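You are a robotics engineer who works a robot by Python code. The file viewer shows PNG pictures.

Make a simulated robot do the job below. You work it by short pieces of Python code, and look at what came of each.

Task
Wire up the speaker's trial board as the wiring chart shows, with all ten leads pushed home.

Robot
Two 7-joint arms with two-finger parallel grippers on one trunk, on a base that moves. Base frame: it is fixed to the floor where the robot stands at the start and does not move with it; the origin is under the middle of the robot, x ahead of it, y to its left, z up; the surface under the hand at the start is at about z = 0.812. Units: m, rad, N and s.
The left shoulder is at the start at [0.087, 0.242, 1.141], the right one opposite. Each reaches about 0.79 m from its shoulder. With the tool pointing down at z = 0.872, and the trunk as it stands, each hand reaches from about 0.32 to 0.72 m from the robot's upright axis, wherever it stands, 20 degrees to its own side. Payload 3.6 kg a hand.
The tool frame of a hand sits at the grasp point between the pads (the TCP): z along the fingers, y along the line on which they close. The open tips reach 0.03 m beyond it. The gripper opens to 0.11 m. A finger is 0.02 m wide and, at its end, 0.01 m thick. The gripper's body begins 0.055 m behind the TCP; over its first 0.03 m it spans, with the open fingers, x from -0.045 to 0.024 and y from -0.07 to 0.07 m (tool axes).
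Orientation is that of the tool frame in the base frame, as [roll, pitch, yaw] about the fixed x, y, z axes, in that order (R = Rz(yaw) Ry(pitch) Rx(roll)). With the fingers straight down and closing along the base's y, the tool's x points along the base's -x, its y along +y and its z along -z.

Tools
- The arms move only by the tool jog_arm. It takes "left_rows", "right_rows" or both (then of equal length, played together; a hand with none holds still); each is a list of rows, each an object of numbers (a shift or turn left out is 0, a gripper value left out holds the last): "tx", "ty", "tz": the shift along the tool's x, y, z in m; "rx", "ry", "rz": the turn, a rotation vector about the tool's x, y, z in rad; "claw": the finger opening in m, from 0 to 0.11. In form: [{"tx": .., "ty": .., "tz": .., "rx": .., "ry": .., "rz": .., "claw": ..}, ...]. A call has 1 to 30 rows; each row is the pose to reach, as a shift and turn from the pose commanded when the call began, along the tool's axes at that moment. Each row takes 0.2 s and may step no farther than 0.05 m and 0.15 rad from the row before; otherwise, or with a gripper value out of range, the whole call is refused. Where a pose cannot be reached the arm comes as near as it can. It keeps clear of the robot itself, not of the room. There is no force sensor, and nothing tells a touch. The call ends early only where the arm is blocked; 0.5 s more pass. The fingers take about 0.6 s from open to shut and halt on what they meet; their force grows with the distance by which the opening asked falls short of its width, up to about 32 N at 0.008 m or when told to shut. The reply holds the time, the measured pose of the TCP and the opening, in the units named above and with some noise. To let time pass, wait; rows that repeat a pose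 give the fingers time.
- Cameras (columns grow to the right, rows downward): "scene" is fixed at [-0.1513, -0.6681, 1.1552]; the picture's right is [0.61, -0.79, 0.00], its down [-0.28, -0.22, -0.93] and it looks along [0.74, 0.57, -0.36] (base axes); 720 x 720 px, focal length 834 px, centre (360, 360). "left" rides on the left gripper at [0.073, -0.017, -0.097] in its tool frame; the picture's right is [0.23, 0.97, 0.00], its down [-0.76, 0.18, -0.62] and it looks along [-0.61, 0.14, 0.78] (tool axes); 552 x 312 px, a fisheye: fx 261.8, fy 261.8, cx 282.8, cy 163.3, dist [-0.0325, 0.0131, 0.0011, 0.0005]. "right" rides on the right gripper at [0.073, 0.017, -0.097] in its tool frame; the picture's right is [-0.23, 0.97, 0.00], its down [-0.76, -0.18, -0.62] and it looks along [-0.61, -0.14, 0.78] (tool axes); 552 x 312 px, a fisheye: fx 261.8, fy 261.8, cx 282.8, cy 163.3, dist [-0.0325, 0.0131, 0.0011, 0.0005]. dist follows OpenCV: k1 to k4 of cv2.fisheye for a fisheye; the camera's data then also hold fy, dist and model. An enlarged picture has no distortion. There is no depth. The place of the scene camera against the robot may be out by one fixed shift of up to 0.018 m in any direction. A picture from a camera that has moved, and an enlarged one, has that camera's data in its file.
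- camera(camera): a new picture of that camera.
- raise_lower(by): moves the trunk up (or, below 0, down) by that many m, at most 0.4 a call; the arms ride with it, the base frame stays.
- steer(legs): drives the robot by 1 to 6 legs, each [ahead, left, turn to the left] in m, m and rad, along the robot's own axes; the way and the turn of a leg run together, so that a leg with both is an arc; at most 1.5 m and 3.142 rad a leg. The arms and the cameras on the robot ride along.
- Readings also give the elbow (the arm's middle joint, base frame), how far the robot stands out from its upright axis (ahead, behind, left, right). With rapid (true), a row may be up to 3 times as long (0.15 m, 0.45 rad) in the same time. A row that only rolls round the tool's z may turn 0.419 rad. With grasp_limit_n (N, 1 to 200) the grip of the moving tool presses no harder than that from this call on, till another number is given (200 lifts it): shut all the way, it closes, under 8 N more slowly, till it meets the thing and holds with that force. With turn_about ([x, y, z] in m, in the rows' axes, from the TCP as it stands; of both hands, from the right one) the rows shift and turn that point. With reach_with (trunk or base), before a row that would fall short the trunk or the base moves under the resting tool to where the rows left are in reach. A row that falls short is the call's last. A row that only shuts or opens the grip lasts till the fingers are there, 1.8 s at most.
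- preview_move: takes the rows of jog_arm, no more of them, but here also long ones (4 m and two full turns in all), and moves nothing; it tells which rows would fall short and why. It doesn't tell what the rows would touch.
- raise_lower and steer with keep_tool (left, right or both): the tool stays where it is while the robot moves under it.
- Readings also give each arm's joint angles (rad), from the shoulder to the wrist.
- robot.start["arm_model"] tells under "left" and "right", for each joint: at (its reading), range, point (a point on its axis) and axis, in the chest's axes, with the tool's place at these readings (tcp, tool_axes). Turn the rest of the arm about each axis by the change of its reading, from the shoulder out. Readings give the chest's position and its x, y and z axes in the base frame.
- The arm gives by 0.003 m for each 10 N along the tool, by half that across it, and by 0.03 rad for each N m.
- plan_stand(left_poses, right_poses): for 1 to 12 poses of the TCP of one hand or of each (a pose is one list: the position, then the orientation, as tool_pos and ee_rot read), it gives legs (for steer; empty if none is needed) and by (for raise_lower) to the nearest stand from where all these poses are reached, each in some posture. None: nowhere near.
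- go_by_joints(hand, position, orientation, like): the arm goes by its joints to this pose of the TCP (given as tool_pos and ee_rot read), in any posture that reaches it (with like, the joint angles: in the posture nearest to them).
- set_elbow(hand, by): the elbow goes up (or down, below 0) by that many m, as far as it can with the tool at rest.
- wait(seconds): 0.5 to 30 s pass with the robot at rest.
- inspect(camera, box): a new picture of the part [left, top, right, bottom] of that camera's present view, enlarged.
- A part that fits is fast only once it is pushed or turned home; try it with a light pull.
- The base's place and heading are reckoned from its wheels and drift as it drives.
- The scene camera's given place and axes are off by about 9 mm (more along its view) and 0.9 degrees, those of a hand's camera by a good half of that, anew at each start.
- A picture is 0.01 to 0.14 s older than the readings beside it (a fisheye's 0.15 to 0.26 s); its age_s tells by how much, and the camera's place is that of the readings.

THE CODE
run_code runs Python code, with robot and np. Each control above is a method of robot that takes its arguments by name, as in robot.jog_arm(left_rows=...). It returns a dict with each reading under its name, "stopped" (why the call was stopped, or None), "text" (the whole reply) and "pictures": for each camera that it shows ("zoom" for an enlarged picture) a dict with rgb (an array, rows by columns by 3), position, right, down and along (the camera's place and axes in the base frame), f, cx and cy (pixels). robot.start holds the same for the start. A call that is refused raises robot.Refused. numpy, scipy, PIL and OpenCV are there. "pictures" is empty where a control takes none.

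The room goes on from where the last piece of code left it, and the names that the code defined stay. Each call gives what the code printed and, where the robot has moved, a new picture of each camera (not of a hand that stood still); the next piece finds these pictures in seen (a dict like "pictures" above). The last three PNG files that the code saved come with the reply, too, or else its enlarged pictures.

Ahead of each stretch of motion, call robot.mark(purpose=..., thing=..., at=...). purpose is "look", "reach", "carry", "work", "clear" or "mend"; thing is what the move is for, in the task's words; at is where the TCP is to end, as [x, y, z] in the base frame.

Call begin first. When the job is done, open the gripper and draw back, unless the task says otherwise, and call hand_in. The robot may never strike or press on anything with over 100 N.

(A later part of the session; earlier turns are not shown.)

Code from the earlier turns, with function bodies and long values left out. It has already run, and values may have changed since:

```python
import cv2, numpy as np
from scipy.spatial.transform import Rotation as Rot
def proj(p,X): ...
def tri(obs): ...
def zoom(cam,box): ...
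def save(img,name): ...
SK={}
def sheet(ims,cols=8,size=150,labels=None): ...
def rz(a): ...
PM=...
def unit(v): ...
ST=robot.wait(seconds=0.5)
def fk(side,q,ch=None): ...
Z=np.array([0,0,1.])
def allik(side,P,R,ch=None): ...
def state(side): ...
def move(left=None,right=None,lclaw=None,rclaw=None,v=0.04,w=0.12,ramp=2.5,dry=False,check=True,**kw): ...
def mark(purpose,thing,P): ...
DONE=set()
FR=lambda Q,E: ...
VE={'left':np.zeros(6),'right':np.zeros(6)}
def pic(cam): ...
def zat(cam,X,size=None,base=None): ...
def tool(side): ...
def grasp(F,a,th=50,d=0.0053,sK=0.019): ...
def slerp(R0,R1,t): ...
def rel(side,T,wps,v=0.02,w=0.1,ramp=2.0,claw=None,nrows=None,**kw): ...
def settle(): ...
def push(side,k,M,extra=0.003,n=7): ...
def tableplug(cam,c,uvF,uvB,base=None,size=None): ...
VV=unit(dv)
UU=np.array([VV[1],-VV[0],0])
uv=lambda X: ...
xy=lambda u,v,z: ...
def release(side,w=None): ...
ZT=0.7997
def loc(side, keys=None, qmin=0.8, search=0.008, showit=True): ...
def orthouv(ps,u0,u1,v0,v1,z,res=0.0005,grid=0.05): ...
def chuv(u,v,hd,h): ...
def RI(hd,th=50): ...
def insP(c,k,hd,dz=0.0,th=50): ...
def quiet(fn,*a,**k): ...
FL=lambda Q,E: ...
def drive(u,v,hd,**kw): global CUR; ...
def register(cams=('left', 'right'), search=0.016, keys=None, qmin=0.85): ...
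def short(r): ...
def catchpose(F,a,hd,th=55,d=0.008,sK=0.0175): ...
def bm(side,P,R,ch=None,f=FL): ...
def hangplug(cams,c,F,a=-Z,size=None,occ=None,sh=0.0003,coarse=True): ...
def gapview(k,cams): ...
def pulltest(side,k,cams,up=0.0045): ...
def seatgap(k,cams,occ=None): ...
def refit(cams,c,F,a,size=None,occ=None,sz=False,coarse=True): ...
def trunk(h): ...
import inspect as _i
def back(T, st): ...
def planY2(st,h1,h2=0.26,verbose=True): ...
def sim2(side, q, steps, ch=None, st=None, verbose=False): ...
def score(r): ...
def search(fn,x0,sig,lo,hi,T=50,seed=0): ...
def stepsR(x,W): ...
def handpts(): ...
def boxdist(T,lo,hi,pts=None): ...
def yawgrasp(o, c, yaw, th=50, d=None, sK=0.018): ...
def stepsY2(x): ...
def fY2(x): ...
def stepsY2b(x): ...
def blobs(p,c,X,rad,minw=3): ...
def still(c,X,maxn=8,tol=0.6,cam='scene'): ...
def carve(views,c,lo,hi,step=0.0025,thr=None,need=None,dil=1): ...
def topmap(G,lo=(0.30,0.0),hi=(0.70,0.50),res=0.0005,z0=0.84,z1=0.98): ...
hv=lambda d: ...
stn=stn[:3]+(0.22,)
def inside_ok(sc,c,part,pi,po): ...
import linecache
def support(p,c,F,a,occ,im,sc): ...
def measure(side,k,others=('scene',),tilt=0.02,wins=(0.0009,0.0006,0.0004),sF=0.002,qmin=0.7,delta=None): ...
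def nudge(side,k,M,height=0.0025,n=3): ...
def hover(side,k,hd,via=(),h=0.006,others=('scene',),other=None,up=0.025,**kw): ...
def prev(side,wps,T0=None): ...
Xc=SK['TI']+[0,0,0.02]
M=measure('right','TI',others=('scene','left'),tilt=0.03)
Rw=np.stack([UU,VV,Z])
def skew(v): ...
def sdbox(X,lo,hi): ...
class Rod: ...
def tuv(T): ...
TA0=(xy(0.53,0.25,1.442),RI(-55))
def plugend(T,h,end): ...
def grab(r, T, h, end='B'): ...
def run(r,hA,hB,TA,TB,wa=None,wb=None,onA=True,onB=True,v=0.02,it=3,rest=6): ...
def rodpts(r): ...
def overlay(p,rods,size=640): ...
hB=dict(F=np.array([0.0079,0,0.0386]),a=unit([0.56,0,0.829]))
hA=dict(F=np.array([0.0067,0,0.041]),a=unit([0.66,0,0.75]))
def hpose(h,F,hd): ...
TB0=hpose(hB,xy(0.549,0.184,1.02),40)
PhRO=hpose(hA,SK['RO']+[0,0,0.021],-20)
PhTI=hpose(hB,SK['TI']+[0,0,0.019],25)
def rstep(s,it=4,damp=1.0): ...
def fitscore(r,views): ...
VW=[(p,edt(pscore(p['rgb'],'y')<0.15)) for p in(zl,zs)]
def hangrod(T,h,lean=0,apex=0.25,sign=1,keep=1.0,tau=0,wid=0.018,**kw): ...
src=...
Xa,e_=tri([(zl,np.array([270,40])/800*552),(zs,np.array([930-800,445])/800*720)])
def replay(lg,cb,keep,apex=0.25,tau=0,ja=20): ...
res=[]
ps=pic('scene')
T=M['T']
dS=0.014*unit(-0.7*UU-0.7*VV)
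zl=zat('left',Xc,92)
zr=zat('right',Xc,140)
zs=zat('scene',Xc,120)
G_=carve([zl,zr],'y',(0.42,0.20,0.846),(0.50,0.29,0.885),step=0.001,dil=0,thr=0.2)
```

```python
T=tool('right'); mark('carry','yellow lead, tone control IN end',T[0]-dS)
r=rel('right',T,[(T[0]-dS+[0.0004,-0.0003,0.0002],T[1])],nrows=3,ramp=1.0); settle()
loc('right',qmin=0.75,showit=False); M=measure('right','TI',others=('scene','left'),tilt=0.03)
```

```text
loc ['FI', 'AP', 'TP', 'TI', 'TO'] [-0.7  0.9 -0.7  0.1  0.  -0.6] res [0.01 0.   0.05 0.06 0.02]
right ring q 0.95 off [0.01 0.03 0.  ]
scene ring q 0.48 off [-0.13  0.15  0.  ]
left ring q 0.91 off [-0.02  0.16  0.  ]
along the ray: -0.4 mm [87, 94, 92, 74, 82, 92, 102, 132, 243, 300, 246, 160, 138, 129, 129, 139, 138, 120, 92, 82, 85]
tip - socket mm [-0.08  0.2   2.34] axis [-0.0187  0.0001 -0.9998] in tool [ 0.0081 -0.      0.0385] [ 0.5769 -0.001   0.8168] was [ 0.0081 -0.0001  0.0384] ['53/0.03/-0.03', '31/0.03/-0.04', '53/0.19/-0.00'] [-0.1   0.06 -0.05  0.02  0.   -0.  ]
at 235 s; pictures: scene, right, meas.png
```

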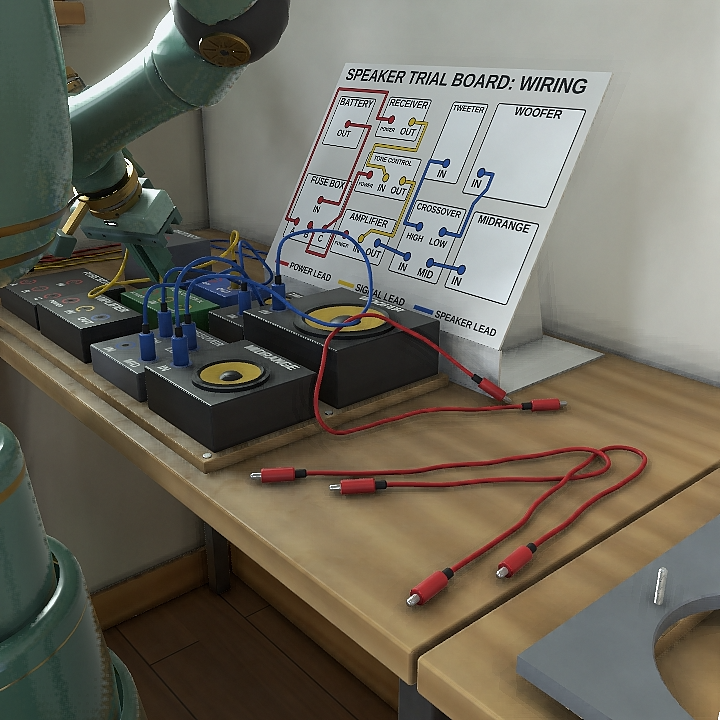

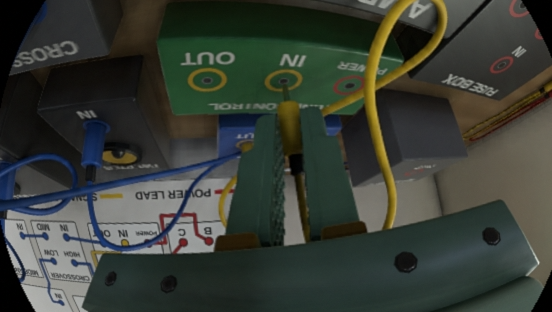

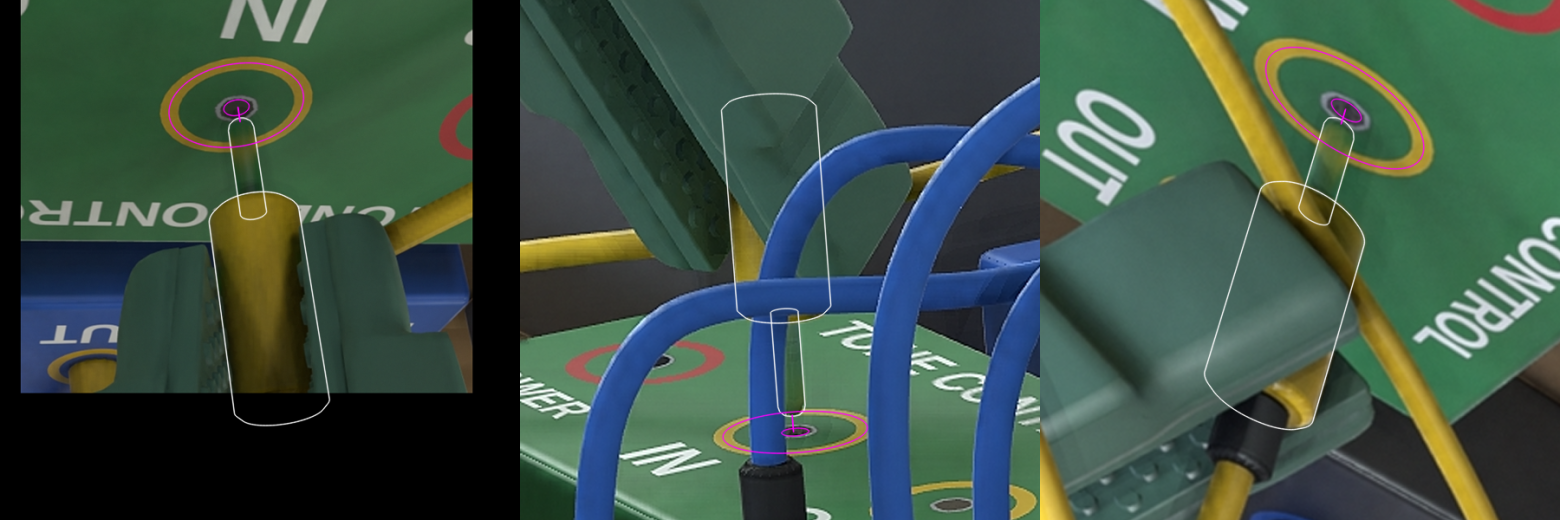

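```python
r=push('right','TI',M,extra=0.005,n=5)
settle()
v=gapview('TI',['right','scene','left'])
ims=seatgap('TI',['scene','left'],occ=[(tool('right'),0.0115)])
save(sheet(v+ims,len(v)+len(ims),380),'seat.png')
```

```text
asked [ -0.8556  -0.1965 -21.6119] reading moved [ -2.6   0.1 -16.5] grip 0.0104
TI scene F - socket [ 0.01 -0.01  0.1 ] ['4/0.02/0.00']
TI left F - socket [-0.14  0.   -0.37] ['14/0.27/-0.06']
at 238 s; pictures: scene, right, seat.png
```

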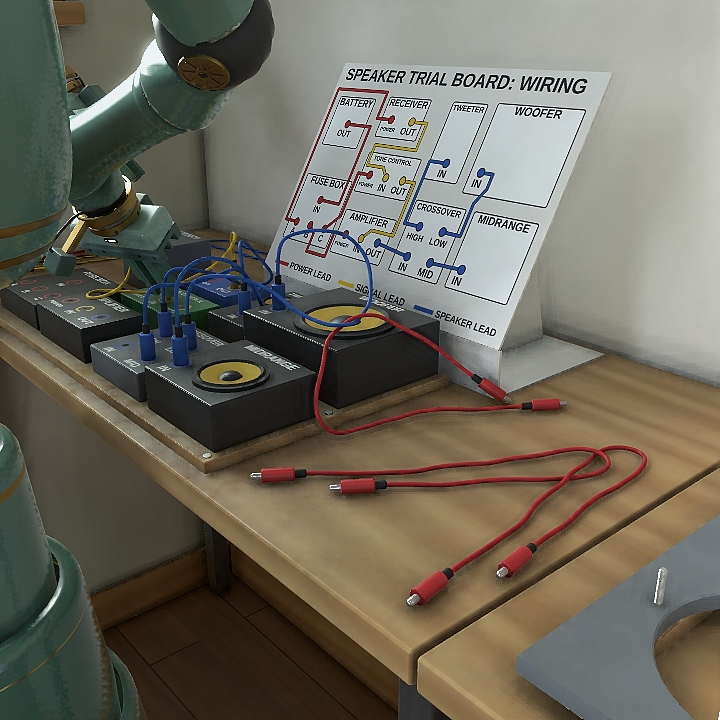

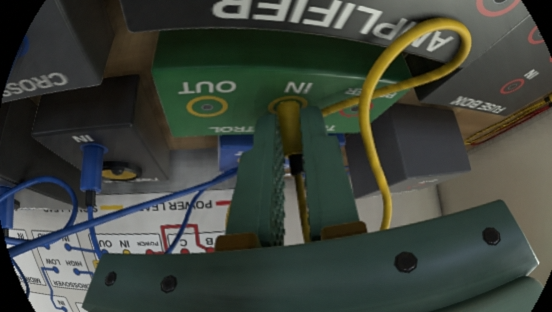

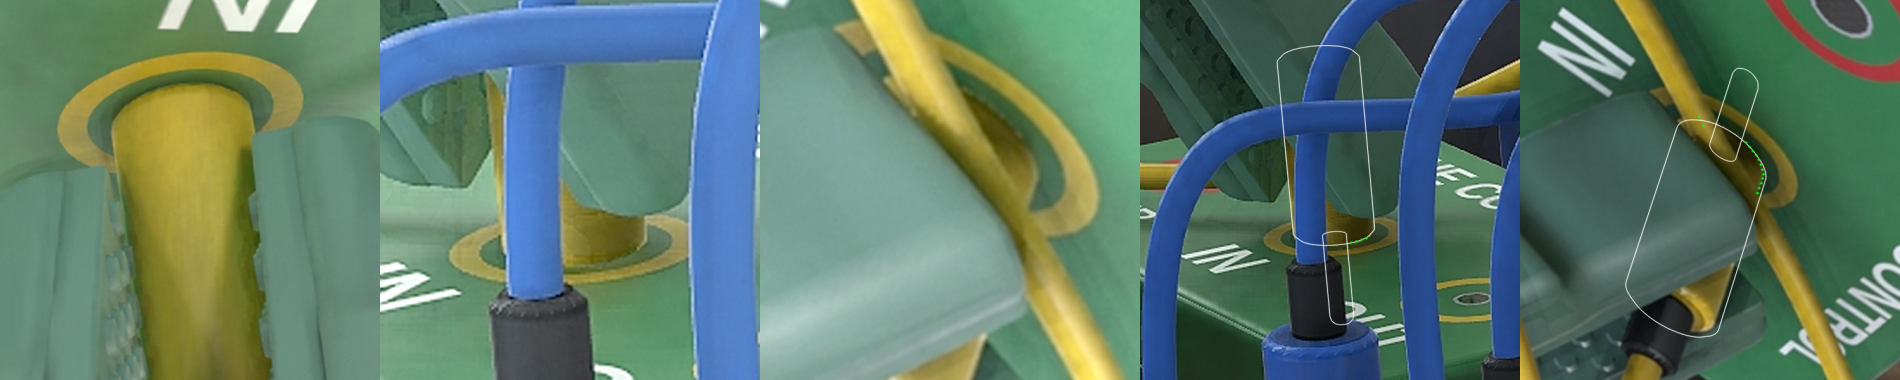

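```python
pulltest('right','TI',['right','scene'],up=0.0062)
ims=seatgap('TI',['scene'],occ=[(tool('right'),0.0115)])
T=tool('right'); WR=(xy(0.46,0.04,1.06),RI(30,55))
wr=[(T[0]-0.04*T[1][:,2],T[1]),(xy(0.42,0.17,1.0),RI(30,55)),WR]
r=sim2('right',ST['right_joint angles'],[('go',wr)],verbose=True); print(prev('right',wr))
```

```text
reading moved [1.2 0.2 1. ]
TI scene F - socket [ 0.04 -0.03  0.1 ] ['6/0.07/0.01']
  go     err 0.0000 mg 0.13 cl 9.000 q2 0.45 [ 1.2   0.45 -1.74  2.22  0.99 -1.71  1.95] tcp [0.46 0.04 1.06] elb [ 0.43 -0.29  1.24]
every row is in reach
at 238 s; pictures: scene, seat.png
```

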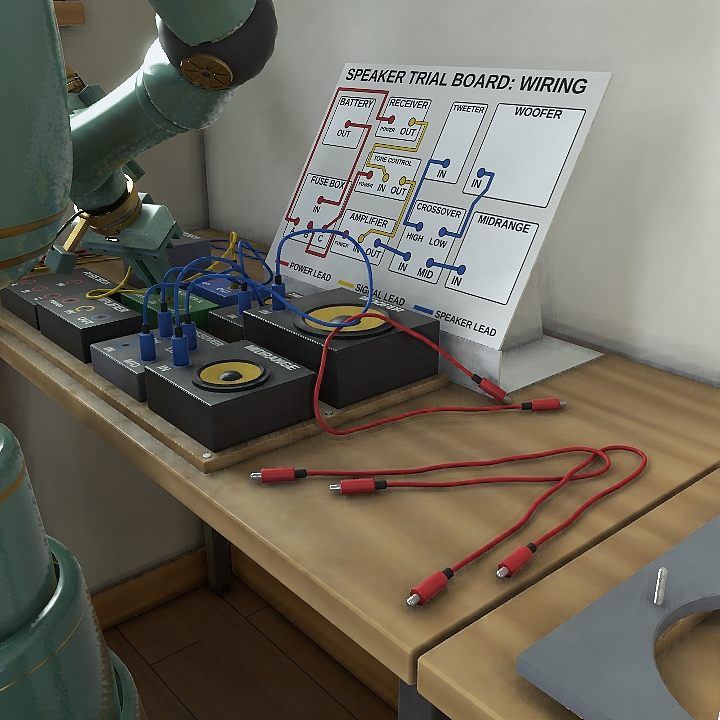

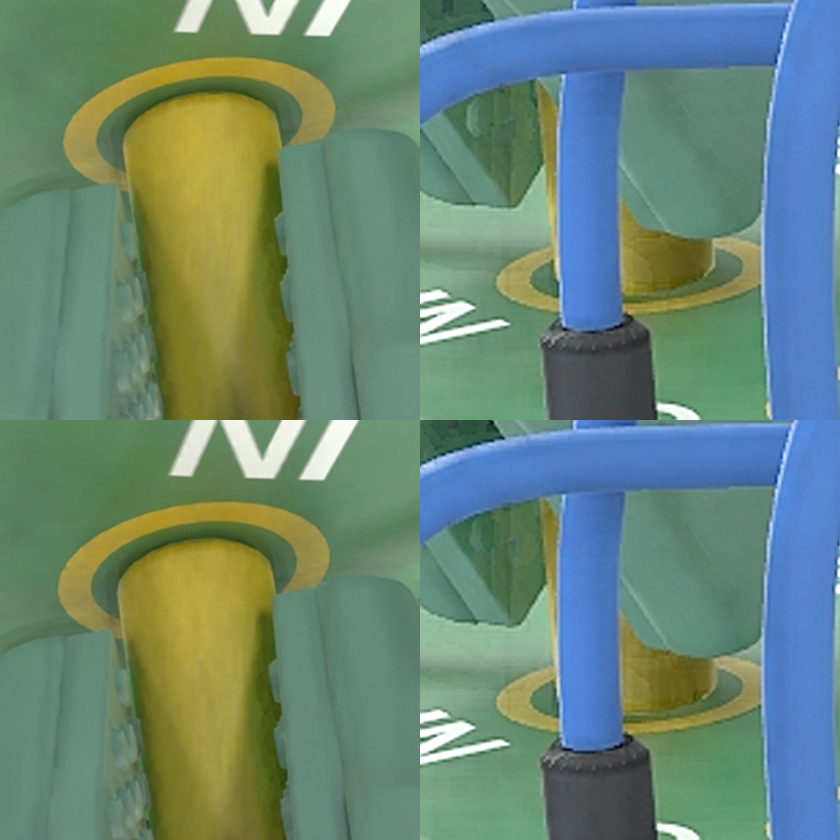

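```python
DONE.add('TI')
ps=pic('scene'); out=[]; RP_={}
PM['r']=dict(r=0.0065,L=0.028,pr=0.00275,pl=0.0095)
for n,(f,b) in dict(R1a=((262,476),(294,474)),R1b=((342,487),(375,485)),R3a=((417,596),(444,576)),R3b=((505,569),(529,551)),R2a=((560,405),(531,405))).items():
    o=tableplug('scene','r',f,b,base=ps); o=refit(['scene'],'r',o['F'],o['a'],sz=True,coarse=False); RP_[n]=o; out+=o['vis']
save(sheet(out,5,380),'fit.png')
z=zoom('scene',[270,215,570,515]); save(z['rgb'],'z1.png')
zs=[zat('scene',xy(u,v,ZT),240,ps) for u,v in[(0.36,-0.16),(0.50,-0.16),(0.64,-0.2),(0.36,-0.33),(0.5,-0.32),(0.62,-0.32)]]
save(orthouv(zs,0.28,0.74,-0.42,-0.06,ZT+0.003,res=0.0005),'top.png')
```

```text
r [ 0.3292 -0.1563  0.8062] [-0.863  0.505  0.003] ['71/0.06/-0.13'] 
r [ 0.329  -0.1563  0.8062] [-0.841  0.54   0.002] ['117/0.05/-0.00'] {'r': np.float64(0.005886503875386957), 'L': np.float64(0.02767323835632021), 'pr': np.float64(0.0026382687004874316), 'pl': np.float64(0.008860177275598017)}
r [ 0.3693 -0.2124  0.8062] [-0.74   0.673  0.001] ['55/0.13/-0.10'] 
r [ 0.3681 -0.2142  0.8062] [-0.821  0.57   0.   ] ['112/0.06/0.00'] {'r': np.float64(0.005893161049876324), 'L': np.float64(0.02764410706851945), 'pr': np.float64(0.0012823069376437584), 'pl': np.float64(0.008870724813075439)}
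r [ 0.3152 -0.3586  0.8062] [-0.986 -0.165  0.003] ['43/0.06/-0.13'] 
r [ 0.3151 -0.3587  0.8062] [-0.99  -0.144  0.001] ['93/0.03/0.00'] {'r': np.float64(0.0059795984604135355), 'L': np.float64(0.027670911492280344), 'pr': np.float64(0.002641206777914714), 'pl': np.float64(0.009230058785132734)}
r [ 0.3825 -0.3771  0.8062] [-0.986 -0.169 -0.001] ['42/0.10/-0.22'] 
r [ 0.3826 -0.3769  0.8062] [-0.989 -0.147  0.001] ['86/0.02/0.00'] {'r': np.float64(0.005964111850099386), 'L': np.float64(0.027618552301485376), 'pr': np.float64(0.0026976117701741314), 'pl': np.float64(0.009156241000012054)}
r [ 0.6378 -0.2278  0.8062] [ 0.897 -0.442  0.003] ['44/0.15/-0.13'] 
r [ 0.6372 -0.2292  0.8062] [ 0.841 -0.541 -0.   ] ['112/0.03/-0.00'] {'r': np.float64(0.005826864904158639), 'L': np.float64(0.02783515359664687), 'pr': np.float64(0.0027448541987859353), 'pl': np.float64(0.009163596807156595)}
at 238 s; pictures: fit.png, z1.png, top.png
```

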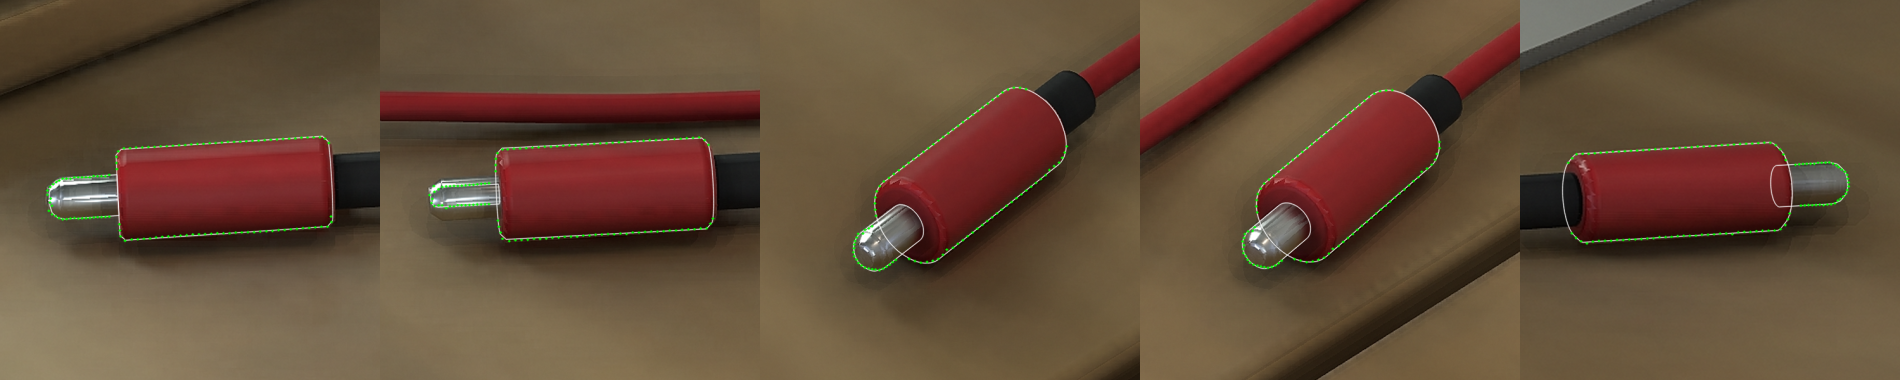

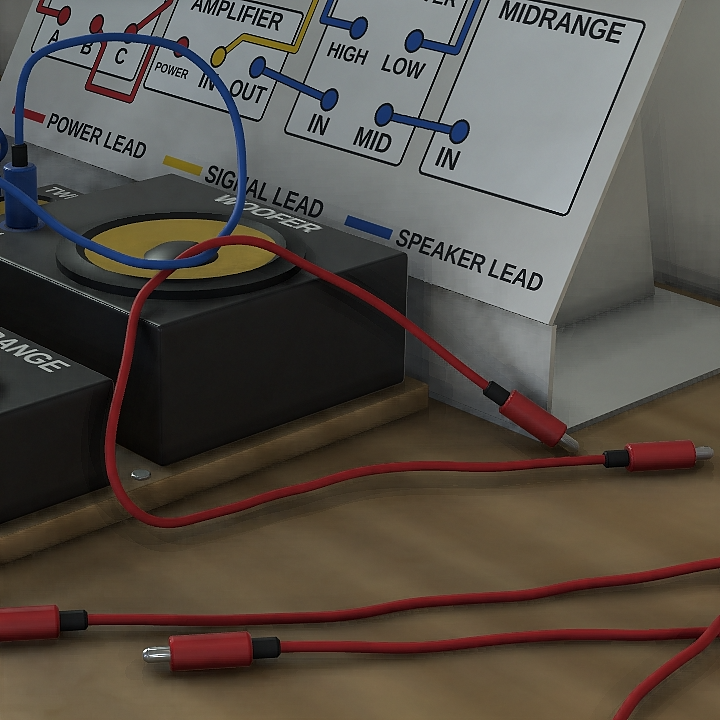

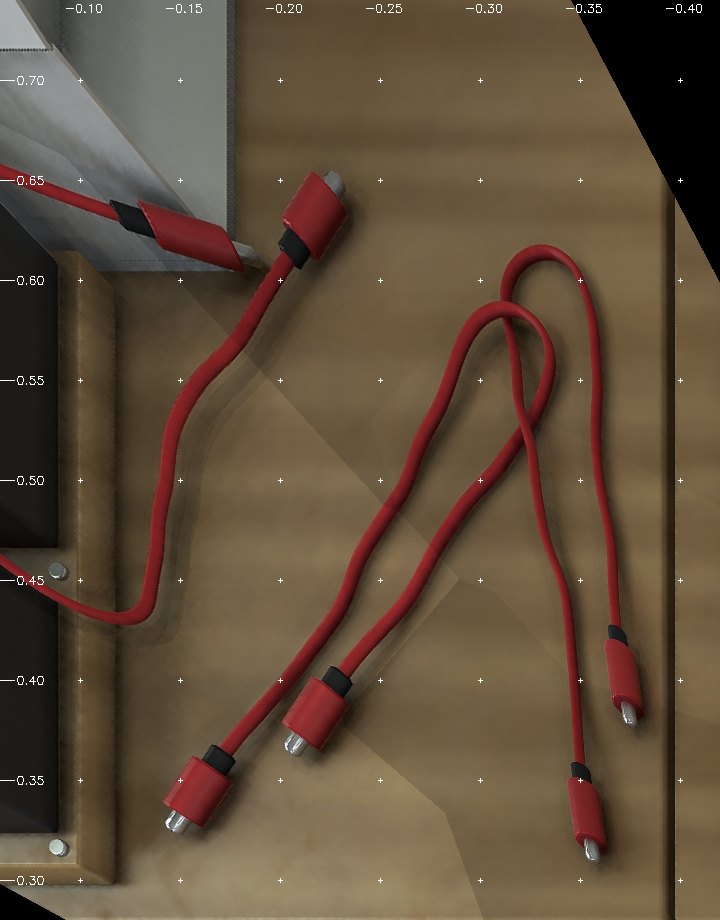

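```python
PM['r']=dict(r=0.006,L=0.028,pr=0.00275,pl=0.0093)
for n in RP_: RP_[n]=quiet(refit,['scene'],'r',RP_[n]['F'],RP_[n]['a'],coarse=False); print(n,np.round(uv(RP_[n]['F']),4),np.round(uv(RP_[n]['a']),2))
GR={n:grasp(RP_[n]['F'],RP_[n]['a'],50,0.004) for n in('R1a','R3a')}
FA_=lambda Q,E:(Q[:,5]<0)&(Q[:,2]<0.3)&(Q[:,1]<1.5)
FLc=lambda Q,E:FL(Q,E)&(E@VV<0.58)&(Q[:,1]<1.45)
for u,v,hd in[(0.02,0.05,25),(0.02,0.10,20),(0.03,0.10,30),(0.0,0.14,15),(0.02,0.14,25),(0.05,0.10,40),(0.02,0.18,20)]:
  for h in(0.12,0.2):
    ch=chuv(u,v,hd,h); print((u,v,hd,h),'pick',[float(bm('right',*GR[n],ch,f=FA_)) for n in GR],'R',{k:float(bm('right',*insP('r',k,d),ch,f=FR)) for k,d in[('BAT',30),('RP',20),('TP',15)]},'L',{k:float(bm('left',*insP('r',k,d,0.02,55),ch,f=FLc)) for k,d in[('FI',0),('FA',0),('FC',-15)]})
```

```text
R1a [ 0.3295 -0.1555  0.8057] [-0.84  0.55 -0.  ]
R1b [ 0.3682 -0.214   0.8057] [-0.84  0.54  0.  ]
R3a [ 0.3156 -0.3582  0.8057] [-0.99 -0.15  0.01]
R3b [ 0.3831 -0.3765  0.8057] [-0.99 -0.15  0.01]
R2a [ 0.6382 -0.2285  0.8057] [ 0.84 -0.54 -0.  ]
(0.02, 0.05, 25, 0.12) pick [0.56, 0.64] R {'BAT': 0.25, 'RP': 0.55, 'TP': 0.47} L {'FI': 0.52, 'FA': 0.42, 'FC': 0.37}
(0.02, 0.05, 25, 0.2) pick [0.75, 0.81] R {'BAT': 0.0, 'RP': 0.42, 'TP': 0.4} L {'FI': 0.78, 'FA': 0.69, 'FC': 0.64}
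(0.02, 0.1, 20, 0.12) pick [0.49, 0.65] R {'BAT': 0.32, 'RP': 0.6, 'TP': 0.54} L {'FI': 0.41, 'FA': 0.3, 'FC': 0.28}
(0.02, 0.1, 20, 0.2) pick [0.7, 0.8] R {'BAT': 0.19, 'RP': 0.49, 'TP': 0.47} L {'FI': 0.67, 'FA': 0.56, 'FC': 0.54}
(0.03, 0.1, 30, 0.12) pick [0.53, 0.63] R {'BAT': 0.57, 'RP': 0.82, 'TP': 0.69} L {'FI': 0.52, 'FA': 0.4, 'FC': 0.38}
(0.03, 0.1, 30, 0.2) pick [0.72, 0.88] R {'BAT': 0.47, 'RP': 0.72, 'TP': 0.64} L {'FI': 0.78, 'FA': 0.66, 'FC': 0.64}
(0.0, 0.14, 15, 0.12) pick [0.42, 0.63] R {'BAT': 0.34, 'RP': 0.61, 'TP': 0.58} L {'FI': 0.4, 'FA': 0.26, 'FC': 0.27}
(0.0, 0.14, 15, 0.2) pick [0.66, 0.0] R {'BAT': 0.21, 'RP': 0.5, 'TP': 0.52} L {'FI': 0.66, 'FA': 0.53, 'FC': 0.54}
(0.02, 0.14, 25, 0.12) pick [0.47, 0.71] R {'BAT': 0.58, 'RP': 0.84, 'TP': 0.66} L {'FI': 0.48, 'FA': 0.33, 'FC': 0.34}
(0.02, 0.14, 25, 0.2) pick [0.68, 0.68] R {'BAT': 0.49, 'RP': 0.74, 'TP': 0.69} L {'FI': 0.73, 'FA': 0.6, 'FC': 0.6}
(0.05, 0.1, 40, 0.12) pick [0.08, 0.0] R {'BAT': 0.78, 'RP': 0.65, 'TP': 0.55} L {'FI': 0.61, 'FA': 0.48, 'FC': 0.45}
(0.05, 0.1, 40, 0.2) pick [0.53, 0.64] R {'BAT': 0.7, 'RP': 0.9, 'TP': 0.74} L {'FI': 0.81, 'FA': 0.74, 'FC': 0.71}
(0.02, 0.18, 20, 0.12) pick [0.42, 0.73] R {'BAT': 0.6, 'RP': 0.81, 'TP': 0.6} L {'FI': 0.42, 'FA': 0.26, 'FC': 0.29}
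(0.02, 0.18, 20, 0.2) pick [0.66, 0.0] R {'BAT': 0.52, 'RP': 0.75, 'TP': 0.73} L {'FI': 0.67, 'FA': 0.53, 'FC': 0.55}
at 238 s; pictures: fit.png
```

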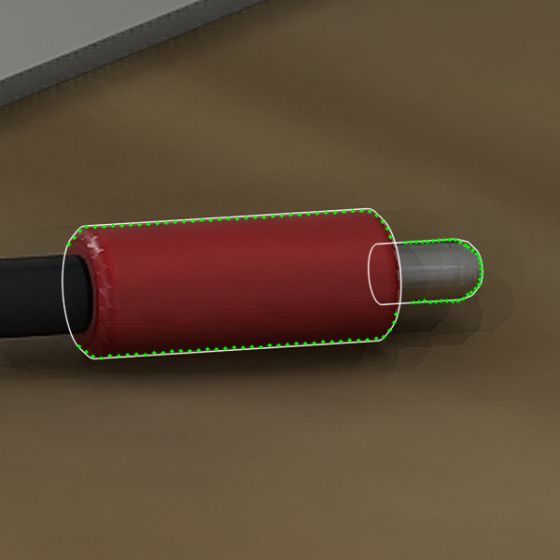

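```python
qL=np.array(ST['left_joint angles']); qR=np.array(ST['right_joint angles']); TR=tool('right')
Pg,Rg=GR['R1a']
def stepsR1(x):
    u,v,hd,au,av,az,at,lu,lz,lt,mu,mv,mh,tu,tv,th=x; s0=(u,v,hd,0.22)
    A=(xy(au,av,az),slerp(Rg,RI(10),at)); A0=back(A,s0)
    wr=[(TR[0]-0.04*TR[1][:,2],TR[1]),(xy(0.43,0.14,1.02),RI(25,55)),A0]
    lift=[(Pg+[0,0,0.07],slerp(Rg,RI(0),0.12)),(xy(lu,-0.31,lz),slerp(Rg,RI(10),lt)),(xy(mu,mv,1.38),RI(mh)),(xy(tu,tv,1.44),RI(th))]
    return [('go',wr),('base',s0),('go',[(Pg+[0,0,0.08],slerp(Rg,RI(0),0.1)),(Pg+[0,0,0.035],Rg),(Pg,Rg)]),('go',lift),('go',[(xy(0.50,0.30,1.15),RI(65)),insP('r','BAT',45,0.05),insP('r','BAT',45)])]
x0=[0.02,0.10,27,0.42,-0.10,1.05,0.8,0.48,1.08,0.8,0.48,-0.28,30,0.45,0.15,105]
r=sim2('right',qR,stepsR1(x0),st=stn,verbose=True); print(uv(stepsR1(x0)[0][1][-1][0]))
xr=search(lambda x:score(sim2('right',qR,stepsR1(x),st=stn)),x0,[0.01,0.015,2,0.03,0.03,0.02,0.1,0.03,0.03,0.1,0.03,0.03,10,0.02,0.02,6],[0.0,0.07,22,0.36,-0.2,1.02,0.4,0.42,1.0,0.4,0.42,-0.36,0,0.40,0.1,95],[0.05,0.13,30,0.5,0.05,1.12,1,0.55,1.2,1,0.55,-0.24,70,0.50,0.2,120],T=60)
r=sim2('right',qR,stepsR1(xr),st=stn,verbose=True); print(uv(stepsR1(xr)[0][1][-1][0]))
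```

```text
go     err 0.0291 mg 0.02 cl 9.000 q2 1.64 [ 0.33  1.64 -1.04  2.49  0.85 -1.18  2.03] tcp [ 0.403 -0.316  1.041] elb [ 0.2  -0.52  1.36]
  base   err 0.0000 mg 9.00 cl 9.000 q2 0.00 [ 0.33  1.64 -1.04  2.49  0.85 -1.18  2.03] tcp [ 0.433 -0.104  1.042] elb [ 0.32 -0.37  1.36]
  go     err 0.0000 mg 0.02 cl 9.000 q2 1.64 [ 0.26  1.04 -1.13  1.09  2.56 -1.49  0.98] tcp [ 0.359 -0.175  0.828] elb [ 0.33 -0.3   1.19]
  go     err 0.0001 mg 0.03 cl 9.000 q2 2.49 [-0.7   2.22  1.24  1.85  2.83 -1.35 -0.12] tcp [0.45 0.15 1.44] elb [ 0.4  -0.24  1.51]
  go     err 0.2811 mg 0.02 cl 9.000 q2 2.55 [-1.13  2.55  0.71  1.94  0.68 -0.62  1.99] tcp [0.568 0.21  1.138] elb [ 0.46 -0.12  1.45]
[ 0.393  -0.3072  1.0492]
runs 144 score -0.071 [0.003, 0.083, 22.0, 0.47, 0.01, 1.089, 0.795, 0.512, 1.012, 0.613, 0.55, -0.265, 64.188, 0.438, 0.167, 104.313]
  go     err 0.0000 mg 0.13 cl 9.000 q2 1.03 [ 1.17  1.03 -1.45  2.25  1.37 -1.71  2.15] tcp [ 0.523 -0.179  1.088] elb [ 0.35 -0.45  1.29]
  base   err 0.0000 mg 9.00 cl 9.000 q2 0.00 [ 1.17  1.03 -1.45  2.25  1.37 -1.71  2.15] tcp [0.47  0.01  1.089] elb [ 0.38 -0.3   1.29]
  go     err 0.0001 mg 0.17 cl 9.000 q2 1.31 [ 0.61  0.93 -1.54  0.98  2.69 -1.49  0.97] tcp [ 0.359 -0.175  0.828] elb [ 0.32 -0.3   1.19]
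  go     err 0.0001 mg 0.17 cl 9.000 q2 1.85 [ 1.66  0.59 -0.89  1.69  2.53 -1.93  0.43] tcp [0.438 0.167 1.44 ] elb [ 0.44 -0.17  1.4 ]
  go     err 0.0002 mg 0.17 cl 9.000 q2 0.59 [ 0.93 -0.23 -1.29  0.52  0.59 -0.69  0.87] tcp [0.518 0.374 0.918] elb [0.31 0.05 1.18]
[ 0.5232 -0.1791  1.0879]
at 238 s; pictures: none, as the robot has not moved
```

```python
def stepsR1(x):
    u,v,hd,au,av,az,at,lu,lv,lz,lt,lh,mu,mv,mh,tu,tv,th,h1,h2=x; s0=(u,v,hd,0.22)
    A=(xy(au,av,az),slerp(Rg,RI(10),at)); A0=back(A,s0)
    wr=[(TR[0]-0.04*TR[1][:,2],TR[1]),(xy(0.44,0.14,1.02),RI(25,55)),A0]
    lift=[(Pg+[0,0,0.07],slerp(Rg,RI(0),0.12)),(xy(lu,lv,lz),slerp(Rg,RI(lh),lt))]
    return [('go',wr),('base',s0),('trunk',h1),('go',[(Pg+[0,0,0.08],slerp(Rg,RI(0),0.1)),(Pg+[0,0,0.035],Rg),(Pg,Rg)]),('go',lift),('trunk',h2),('go',[(xy(mu,mv,1.39),RI(mh)),(xy(tu,tv,1.44),RI(th))]),('go',[(xy(0.50,0.30,1.15),RI(65)),insP('r','BAT',45,0.05),insP('r','BAT',45)])]
def fR1(x):
    r=sim2('right',qR,stepsR1(x),st=stn); zA=x[5]-(0.22-x[-2]); return score(r)-0.5*max(r['q2']-1.45,0)-5*max((1.02 if x[4]>-0.15 else 0.93)-zA,0)+0.3*min(r['q'][3]-0.6,0)
x0=[0.02,0.11,26,0.48,-0.05,1.13,0.85,0.55,-0.30,1.05,0.9,30,0.55,-0.25,60,0.45,0.16,104,0.12,0.26]
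xr=search(fR1,x0,[0.01,0.015,2,0.03,0.04,0.02,0.1,0.03,0.02,0.03,0.1,15,0.03,0.03,10,0.02,0.02,6,0.03,0.02],[0.0,0.07,22,0.36,-0.3,1.0,0.3,0.42,-0.36,0.95,0.4,-30,0.42,-0.36,0,0.40,0.1,95,0.06,0.22],[0.05,0.14,30,0.54,0.05,1.2,1,0.6,-0.26,1.25,1,70,0.58,-0.22,90,0.52,0.2,120,0.22,0.29],T=150)
r=sim2('right',qR,stepsR1(xr),st=stn,verbose=True); print(uv(stepsR1(xr)[0][1][-1][0]))
```

```text
runs 386 score 0.086 [0.002, 0.092, 22.0, 0.539, -0.19, 1.118, 0.363, 0.6, -0.281, 1.073, 0.451, 70.0, 0.58, -0.233, 61.76, 0.52, 0.2, 117.695, 0.138, 0.22]
  go     err 0.0000 mg 0.13 cl 9.000 q2 1.35 [ 1.29  1.34 -1.4   1.51  2.43 -1.86  1.41] tcp [ 0.528 -0.399  1.117] elb [ 0.28 -0.5   1.34]
  base   err 0.0000 mg 9.00 cl 9.000 q2 0.00 [ 1.29  1.34 -1.4   1.51  2.43 -1.86  1.41] tcp [ 0.539 -0.19   1.118] elb [ 0.33 -0.36  1.34]
  trunk  err 0.0000 mg 0.44 cl 9.000 q2 1.37 [ 1.31  1.37 -1.38  1.56  2.42 -1.85  1.41] tcp [ 0.539 -0.19   1.036] elb [ 0.33 -0.36  1.26]
  go     err 0.0000 mg 0.19 cl 9.000 q2 1.48 [ 0.83  1.22 -1.67  1.4   2.68 -1.43  1.1 ] tcp [ 0.359 -0.175  0.828] elb [ 0.33 -0.34  1.18]
  go     err 0.0000 mg 0.19 cl 9.000 q2 1.49 [ 1.4   1.25 -1.31  0.94  2.65 -2.22  0.64] tcp [ 0.6   -0.281  1.073] elb [ 0.36 -0.33  1.26]
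  trunk  err 0.0000 mg 0.22 cl 9.000 q2 1.24 [ 1.38  1.2  -1.33  0.87  2.64 -2.24  0.62] tcp [ 0.6   -0.281  1.155] elb [ 0.36 -0.33  1.34]
  go     err 0.0000 mg 0.13 cl 9.000 q2 1.48 [ 1.78  0.42 -1.06  1.09  2.73 -2.11 -0.06] tcp [0.52 0.2  1.44] elb [ 0.43 -0.11  1.43]
  go     err 0.0001 mg 0.13 cl 9.000 q2 0.51 [ 0.96 -0.16 -1.46  0.62  0.67 -0.71  0.99] tcp [0.518 0.374 0.918] elb [0.32 0.05 1.18]
[ 0.5284 -0.3995  1.1173]
at 238 s; pictures: none, as the robot has not moved
```

```python
def elbow(side,q,by,ch):
    P,R,pts,_=fk(side,q,ch); Q,E,m=allik(side,P,R,ch); q=np.array(q); z=pts[3][2]+by; e=pts[3][2]
    for _ in range(200):
        d=np.abs(Q-q).max(1); k=np.where((d<0.25)&(m>0.08)&((E[:,2]-e)*by>1e-4))[0]
        if not len(k): break
        j=k[d[k].argmin()]; q=Q[j]; e=E[j,2]
        if (e-z)*by>=0: break
    return q
s0=(0.01,0.10,25,0.22); ch=chuv(*s0)
A=(xy(0.47,-0.05,1.06),slerp(Rg,RI(10),0.8)); wr=[(TR[0]-0.04*TR[1][:,2],TR[1]),(xy(0.44,0.14,1.02),RI(25,55)),back(A,s0)]
r=sim2('right',qR,[('go',wr),('base',s0)],st=stn,verbose=True); qA=r['q']
for by in(0,-0.06,-0.1,-0.14):
  q=elbow('right',qA,by,ch) if by else qA; print(by,np.round(q,2),np.round(uv(fk('right',q,ch)[2][3]),2))
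  r=sim2('right',q,[('go',[(Pg+[0,0,0.08],slerp(Rg,RI(0),0.1)),(Pg+[0,0,0.035],Rg),(Pg,Rg)]),('go',[(Pg+[0,0,0.07],slerp(Rg,RI(0),0.12)),(xy(0.54,-0.30,1.08),slerp(Rg,RI(35),0.8)),(xy(0.54,-0.25,1.39),RI(60)),(xy(0.48,0.17,1.44),RI(105))]),('go',[(xy(0.50,0.30,1.15),RI(65)),insP('r','BAT',45,0.05),insP('r','BAT',45)])],ch=ch,st=s0,verbose=True)
```

```text
go     err 0.0000 mg 0.11 cl 9.000 q2 1.37 [ 1.12  1.37 -1.58  2.36  1.14 -1.4   1.99] tcp [ 0.478 -0.271  1.059] elb [ 0.26 -0.5   1.32]
  base   err 0.0000 mg 9.00 cl 9.000 q2 0.00 [ 1.12  1.37 -1.58  2.36  1.14 -1.4   1.99] tcp [ 0.47 -0.05  1.06] elb [ 0.35 -0.34  1.32]
0 [ 1.12  1.37 -1.58  2.36  1.14 -1.4   1.99] [ 0.35 -0.34  1.32]
  go     err 0.0001 mg 0.02 cl 9.000 q2 1.47 [ 0.66  1.01 -1.75  1.02  2.84 -1.38  0.82] tcp [ 0.359 -0.175  0.828] elb [ 0.35 -0.28  1.21]
  go     err 0.0001 mg 0.02 cl 9.000 q2 1.97 [ 1.63  0.67 -0.84  1.63  2.58 -2.02  0.39] tcp [0.48 0.17 1.44] elb [ 0.46 -0.15  1.39]
  go     err 0.0000 mg 0.29 cl 9.000 q2 0.67 [ 0.84 -0.04 -1.22  0.86  0.5  -0.87  1.  ] tcp [0.518 0.374 0.917] elb [0.34 0.03 1.15]
-0.06 [ 0.23  1.24 -0.58  2.36  1.21 -1.64  1.87] [ 0.31 -0.35  1.25]
  go     err 0.0001 mg 0.16 cl 9.000 q2 1.39 [ 0.15  0.91 -0.75  1.02  2.37 -1.74  1.15] tcp [ 0.359 -0.175  0.828] elb [ 0.29 -0.3   1.16]
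  go     err 0.0001 mg 0.02 cl 9.000 q2 2.35 [-0.85  2.35  1.33  1.63  2.84 -1.42 -0.18] tcp [0.48 0.17 1.44] elb [ 0.4  -0.21  1.51]
  go     err 0.2944 mg 0.02 cl 9.000 q2 2.55 [-1.13  2.55  0.62  1.94  0.37 -0.56  2.23] tcp [0.564 0.181 1.124] elb [ 0.45 -0.14  1.45]
-0.1 [ 0.07  1.11 -0.36  2.36  1.23 -1.77  1.81] [ 0.29 -0.34  1.22]
  go     err 0.0001 mg 0.16 cl 9.000 q2 1.25 [ 0.06  0.84 -0.5   1.02  2.25 -1.88  1.23] tcp [ 0.359 -0.175  0.828] elb [ 0.27 -0.29  1.14]
  go     err 0.0002 mg 0.08 cl 9.000 q2 2.34 [-0.95  2.34  1.46  1.63  2.78 -1.48 -0.11] tcp [0.48 0.17 1.44] elb [ 0.41 -0.2   1.49]
  go     err 0.2944 mg 0.02 cl 9.000 q2 2.55 [-1.13  2.55  0.62  1.94  0.37 -0.56  2.23] tcp [0.564 0.181 1.124] elb [ 0.45 -0.14  1.45]
-0.14 [-0.03  0.93 -0.18  2.36  1.26 -1.94  1.73] [ 0.27 -0.32  1.17]
  go     err 0.0001 mg 0.16 cl 9.000 q2 1.00 [ 0.01  0.74 -0.28  1.02  2.15 -2.03  1.31] tcp [ 0.359 -0.175  0.828] elb [ 0.25 -0.28  1.13]
  go     err 0.0001 mg 0.03 cl 9.000 q2 2.35 [-0.86  2.35  1.34  1.63  2.84 -1.42 -0.18] tcp [0.48 0.17 1.44] elb [ 0.41 -0.21  1.51]
  go     err 0.2944 mg 0.02 cl 9.000 q2 2.55 [-1.13  2.55  0.62  1.94  0.37 -0.56  2.23] tcp [0.564 0.181 1.124] elb [ 0.45 -0.14  1.45]
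at 238 s; pictures: none, as the robot has not moved
```

```python
def fR1b(y):
    x=np.r_[y,0.22,0.22]; r=sim2('right',qR,stepsR1(x),st=stn); return score(r)-0.3*max(r['q2']-1.45,0)-5*max(1.0-x[5],0)+0.3*min(r['q'][3]-0.6,0)
y0=xr[:-2].copy(); y0[5]=1.05; y0[2]=24
yr=search(fR1b,y0,[0.01,0.015,2,0.03,0.04,0.02,0.1,0.03,0.02,0.03,0.1,15,0.03,0.03,10,0.02,0.02,6],[0.0,0.07,23,0.36,-0.3,1.0,0.3,0.42,-0.36,0.95,0.3,-30,0.42,-0.36,0,0.40,0.1,95],[0.05,0.14,30,0.54,0.05,1.2,1,0.58,-0.27,1.25,1,70,0.58,-0.24,90,0.50,0.2,120],T=120)
xr=np.r_[yr,0.22,0.22]
r=sim2('right',qR,stepsR1(xr),st=stn,verbose=True); print(uv(stepsR1(xr)[0][1][-1][0]))
s0=tuple(xr[:3])+(0.22,)
Pc,Rc,_,_=catchpose(xy(xr[15]-0.012,xr[16]+0.06,1.02),-Z,-45)
r=sim2('left',qL,[('keepbase',s0),('go',[(Pc-0.07*hv(-45),Rc),(Pc,Rc)]),('go',[(xy(0.36,0.48,1.05),RI(-10,55))]),('go',[insP('r','FI',25,0.08,55),insP('r','FI',25,0,55)])],st=stn,verbose=True)
```

```text
runs 313 score 0.088 [0.003, 0.085, 23.0, 0.526, -0.128, 1.005, 0.3, 0.58, -0.27, 1.091, 0.3, 70.0, 0.58, -0.242, 71.437, 0.5, 0.195, 110.722]
  go     err 0.0000 mg 0.13 cl 9.000 q2 1.16 [ 1.1   1.15 -1.46  1.41  2.31 -1.56  1.35] tcp [ 0.528 -0.336  1.005] elb [ 0.31 -0.47  1.29]
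  base   err 0.0000 mg 9.00 cl 9.000 q2 0.00 [ 1.1   1.15 -1.46  1.41  2.31 -1.56  1.35] tcp [ 0.526 -0.128  1.005] elb [ 0.36 -0.32  1.29]
  trunk  err 0.0000 mg 0.55 cl 9.000 q2 1.15 [ 1.1   1.15 -1.46  1.41  2.31 -1.56  1.35] tcp [ 0.526 -0.128  1.005] elb [ 0.36 -0.32  1.29]
  go     err 0.0001 mg 0.14 cl 9.000 q2 1.27 [ 0.61  0.96 -1.57  0.99  2.72 -1.47  0.95] tcp [ 0.359 -0.175  0.828] elb [ 0.33 -0.3   1.19]
  go     err 0.0001 mg 0.14 cl 9.000 q2 1.33 [ 1.25  1.14 -1.39  0.8   2.72 -2.23  0.86] tcp [ 0.58  -0.27   1.091] elb [ 0.38 -0.31  1.31]
  trunk  err 0.0000 mg 0.14 cl 9.000 q2 1.14 [ 1.25  1.14 -1.39  0.8   2.72 -2.23  0.86] tcp [ 0.58  -0.27   1.091] elb [ 0.38 -0.31  1.31]
  go     err 0.0000 mg 0.14 cl 9.000 q2 1.50 [ 1.74  0.5  -1.02  1.33  2.61 -1.98  0.11] tcp [0.5   0.195 1.44 ] elb [ 0.44 -0.13  1.42]
  go     err 0.0001 mg 0.23 cl 9.000 q2 0.54 [ 0.96 -0.17 -1.43  0.61  0.65 -0.71  0.98] tcp [0.518 0.374 0.918] elb [0.33 0.05 1.18]
[ 0.5284 -0.3365  1.0046]
  keepbase err 0.0001 mg 0.85 cl 0.055 q2 1.15 [ 1.03  0.44 -1.26  1.05  1.94 -1.01 -0.69] tcp [0.491 0.405 0.991] elb [0.13 0.52 1.21]
  go     err 0.0000 mg 0.78 cl 0.069 q2 0.59 [ 1.2   0.38 -1.48  1.5   1.52 -1.02  0.18] tcp [0.476 0.267 1.056] elb [0.17 0.51 1.25]
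  go     err 0.0002 mg 0.58 cl 0.029 q2 1.02 [ 1.07  1.02 -1.43  1.93  1.17 -0.95  0.74] tcp [0.36 0.48 1.05] elb [-0.    0.62  1.27]
  go     err 0.0000 mg 0.55 cl 0.025 q2 1.02 [ 0.73  0.46 -1.47  1.56  0.51 -1.34  1.83] tcp [0.379 0.372 0.883] elb [0.07 0.5  1.14]
at 238 s; pictures: none, as the robot has not moved
```

```python
S=stepsR1(xr); wr=S[0][1]
mark('clear','yellow lead, tone control IN end',wr[-1][0])
release('right'); VE['right']*=0; TR=tool('right'); wr[0]=(TR[0]-0.04*TR[1][:,2],TR[1])
r=move(right=wr,v=0.042,w=0.13)
if r:
    settle(); ims=seatgap('TI',['scene','left'])
    zl=zat('left',xy(0.45,0.26,0.87),170); zs=zat('scene',xy(0.45,0.26,0.87),200); save(np.hstack([cv2.resize(x,(600,600)) for x in(zl['rgb'],zs['rgb'],ims[0])]),'z1.png')
```

```text
right grip 0.0215
right P [ 0.4454 -0.4377  1.0021] z [-0.1527  0.3921 -0.9072] grip 0.0216 q [1.054, 1.162, -1.422, 1.419, 2.302, -1.56, 1.335] elb [0.2136, -0.5174, 1.2874]
   err mm [-3.2317 -0.5236 -2.4698] rot mrad [ 7.4671 -3.974  -2.9963]
TI scene F - socket [ 0.07 -0.05 -0.19] ['47/0.04/-0.09']
TI left F - socket [-0.39  0.   -0.12] ['67/0.04/-0.06']
at 244 s; pictures: scene, right, z1.png
```

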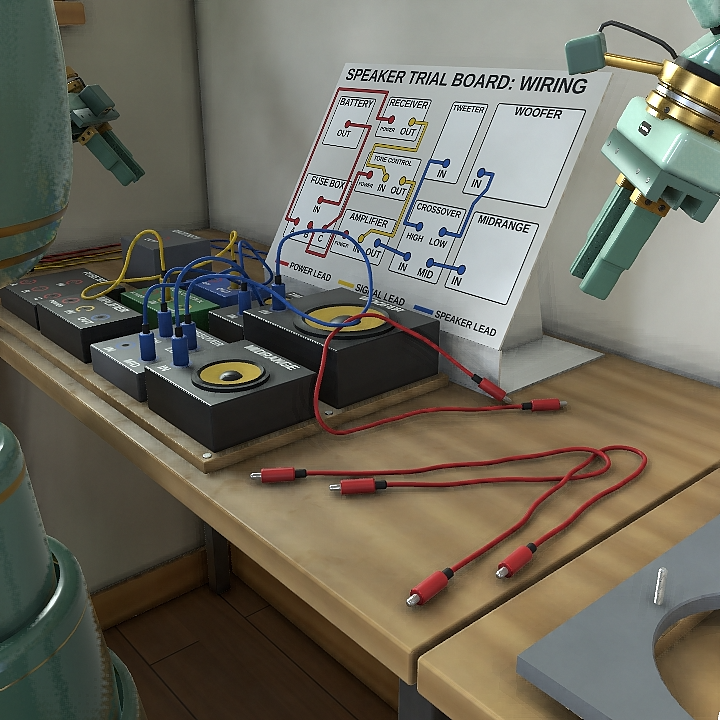

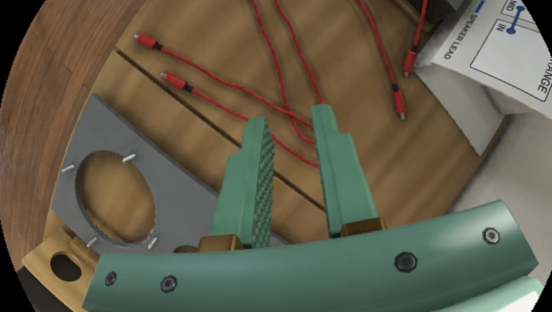

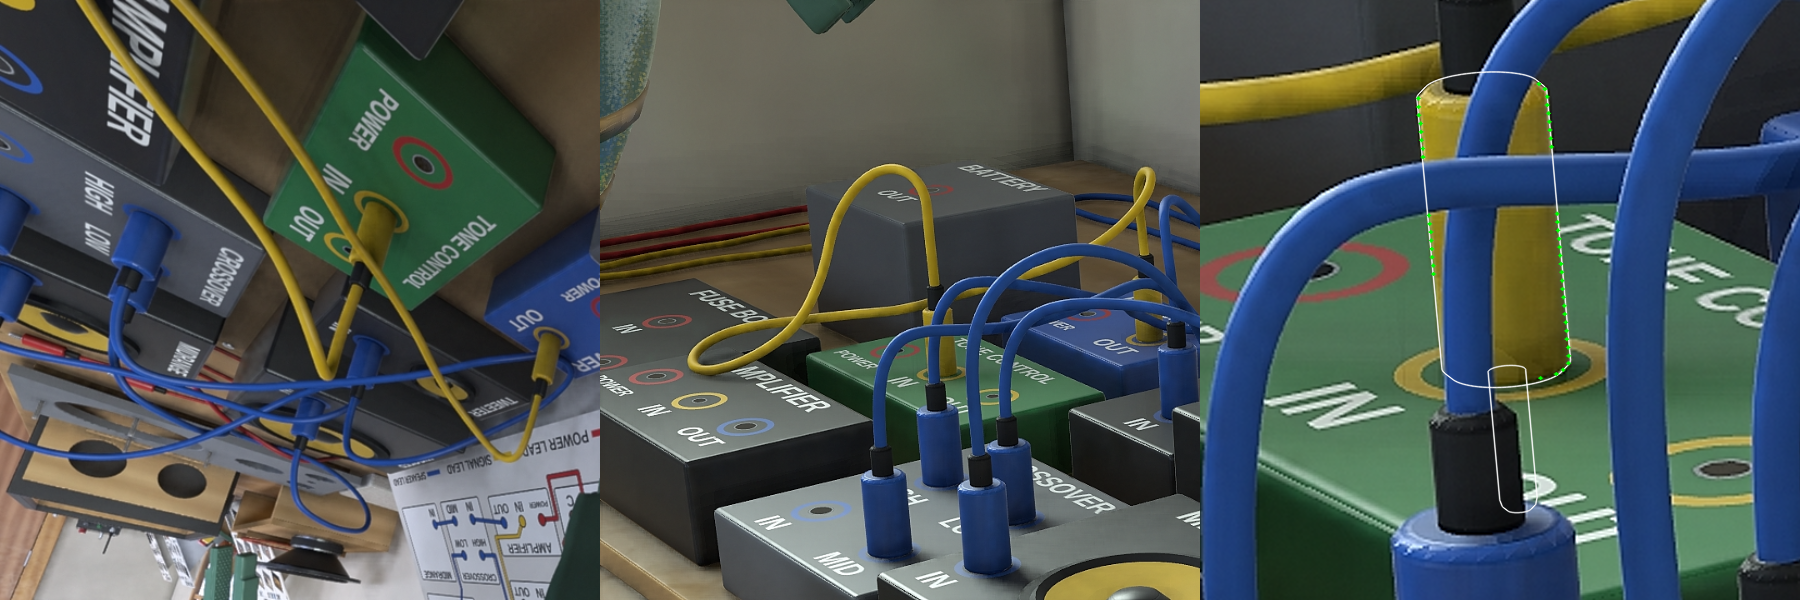

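```python
ps=pic('scene'); pr_=pic('right')
Fb,e1=tri([(ps,np.array([502,396])),(pr_,np.array([408,72]))]); Bb,e2=tri([(ps,np.array([481,381])),(pr_,np.array([412,47]))]); print(uv(Fb),uv(Bb),e1,e2)
R2b=hangplug(['right','scene'],'r',Fb,unit(Fb-Bb),size=92,sh=0.002)
mark('reach','first red power lead',Pg)
r=drive(*xr[:3],keep_tool='left'); settle(); register(['left','right']); state('left'); state('right')
```

```text
[ 0.6068 -0.1834  0.8081] [ 0.5873 -0.1662  0.8261] [0.0014 0.0014] [0.0026 0.0026]
[ 0.6083 -0.1821  0.8064] [ 0.509 -0.67  -0.541] ['132/0.06/-0.13', '115/0.03/-0.08'] [1.3 0.2 1.6 0.  0.  0. ]
leg [-0.0809  0.0725] 0.31916856712572184 now [0.0027 0.0811 0.    ] 23.784813969624302
stand [-0.0003  0.0054  0.0189] rings 4 cost 2.0 {'left': array([ 0.4,  0.1,  0.6, -3.5, -1.2,  1. ]), 'right': array([-0.5, -0.2,  0.1,  0.1,  0.9,  1.6])}
left P [0.5643 0.3006 0.9901] z [ 0.3101 -0.5642 -0.7652] grip 0.0213 q [1.033, 0.449, -1.251, 1.037, 1.953, -1.025, -0.707] elb [0.2276, 0.4917, 1.2114]
right P [ 0.487  -0.2386  1.0004] z [-0.2692  0.3216 -0.9078] grip 0.0216 q [1.056, 1.162, -1.422, 1.417, 2.302, -1.562, 1.337] elb [0.2949, -0.3855, 1.2892]
at 247 s; pictures: scene, right, left, fit.png, rings.png
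```

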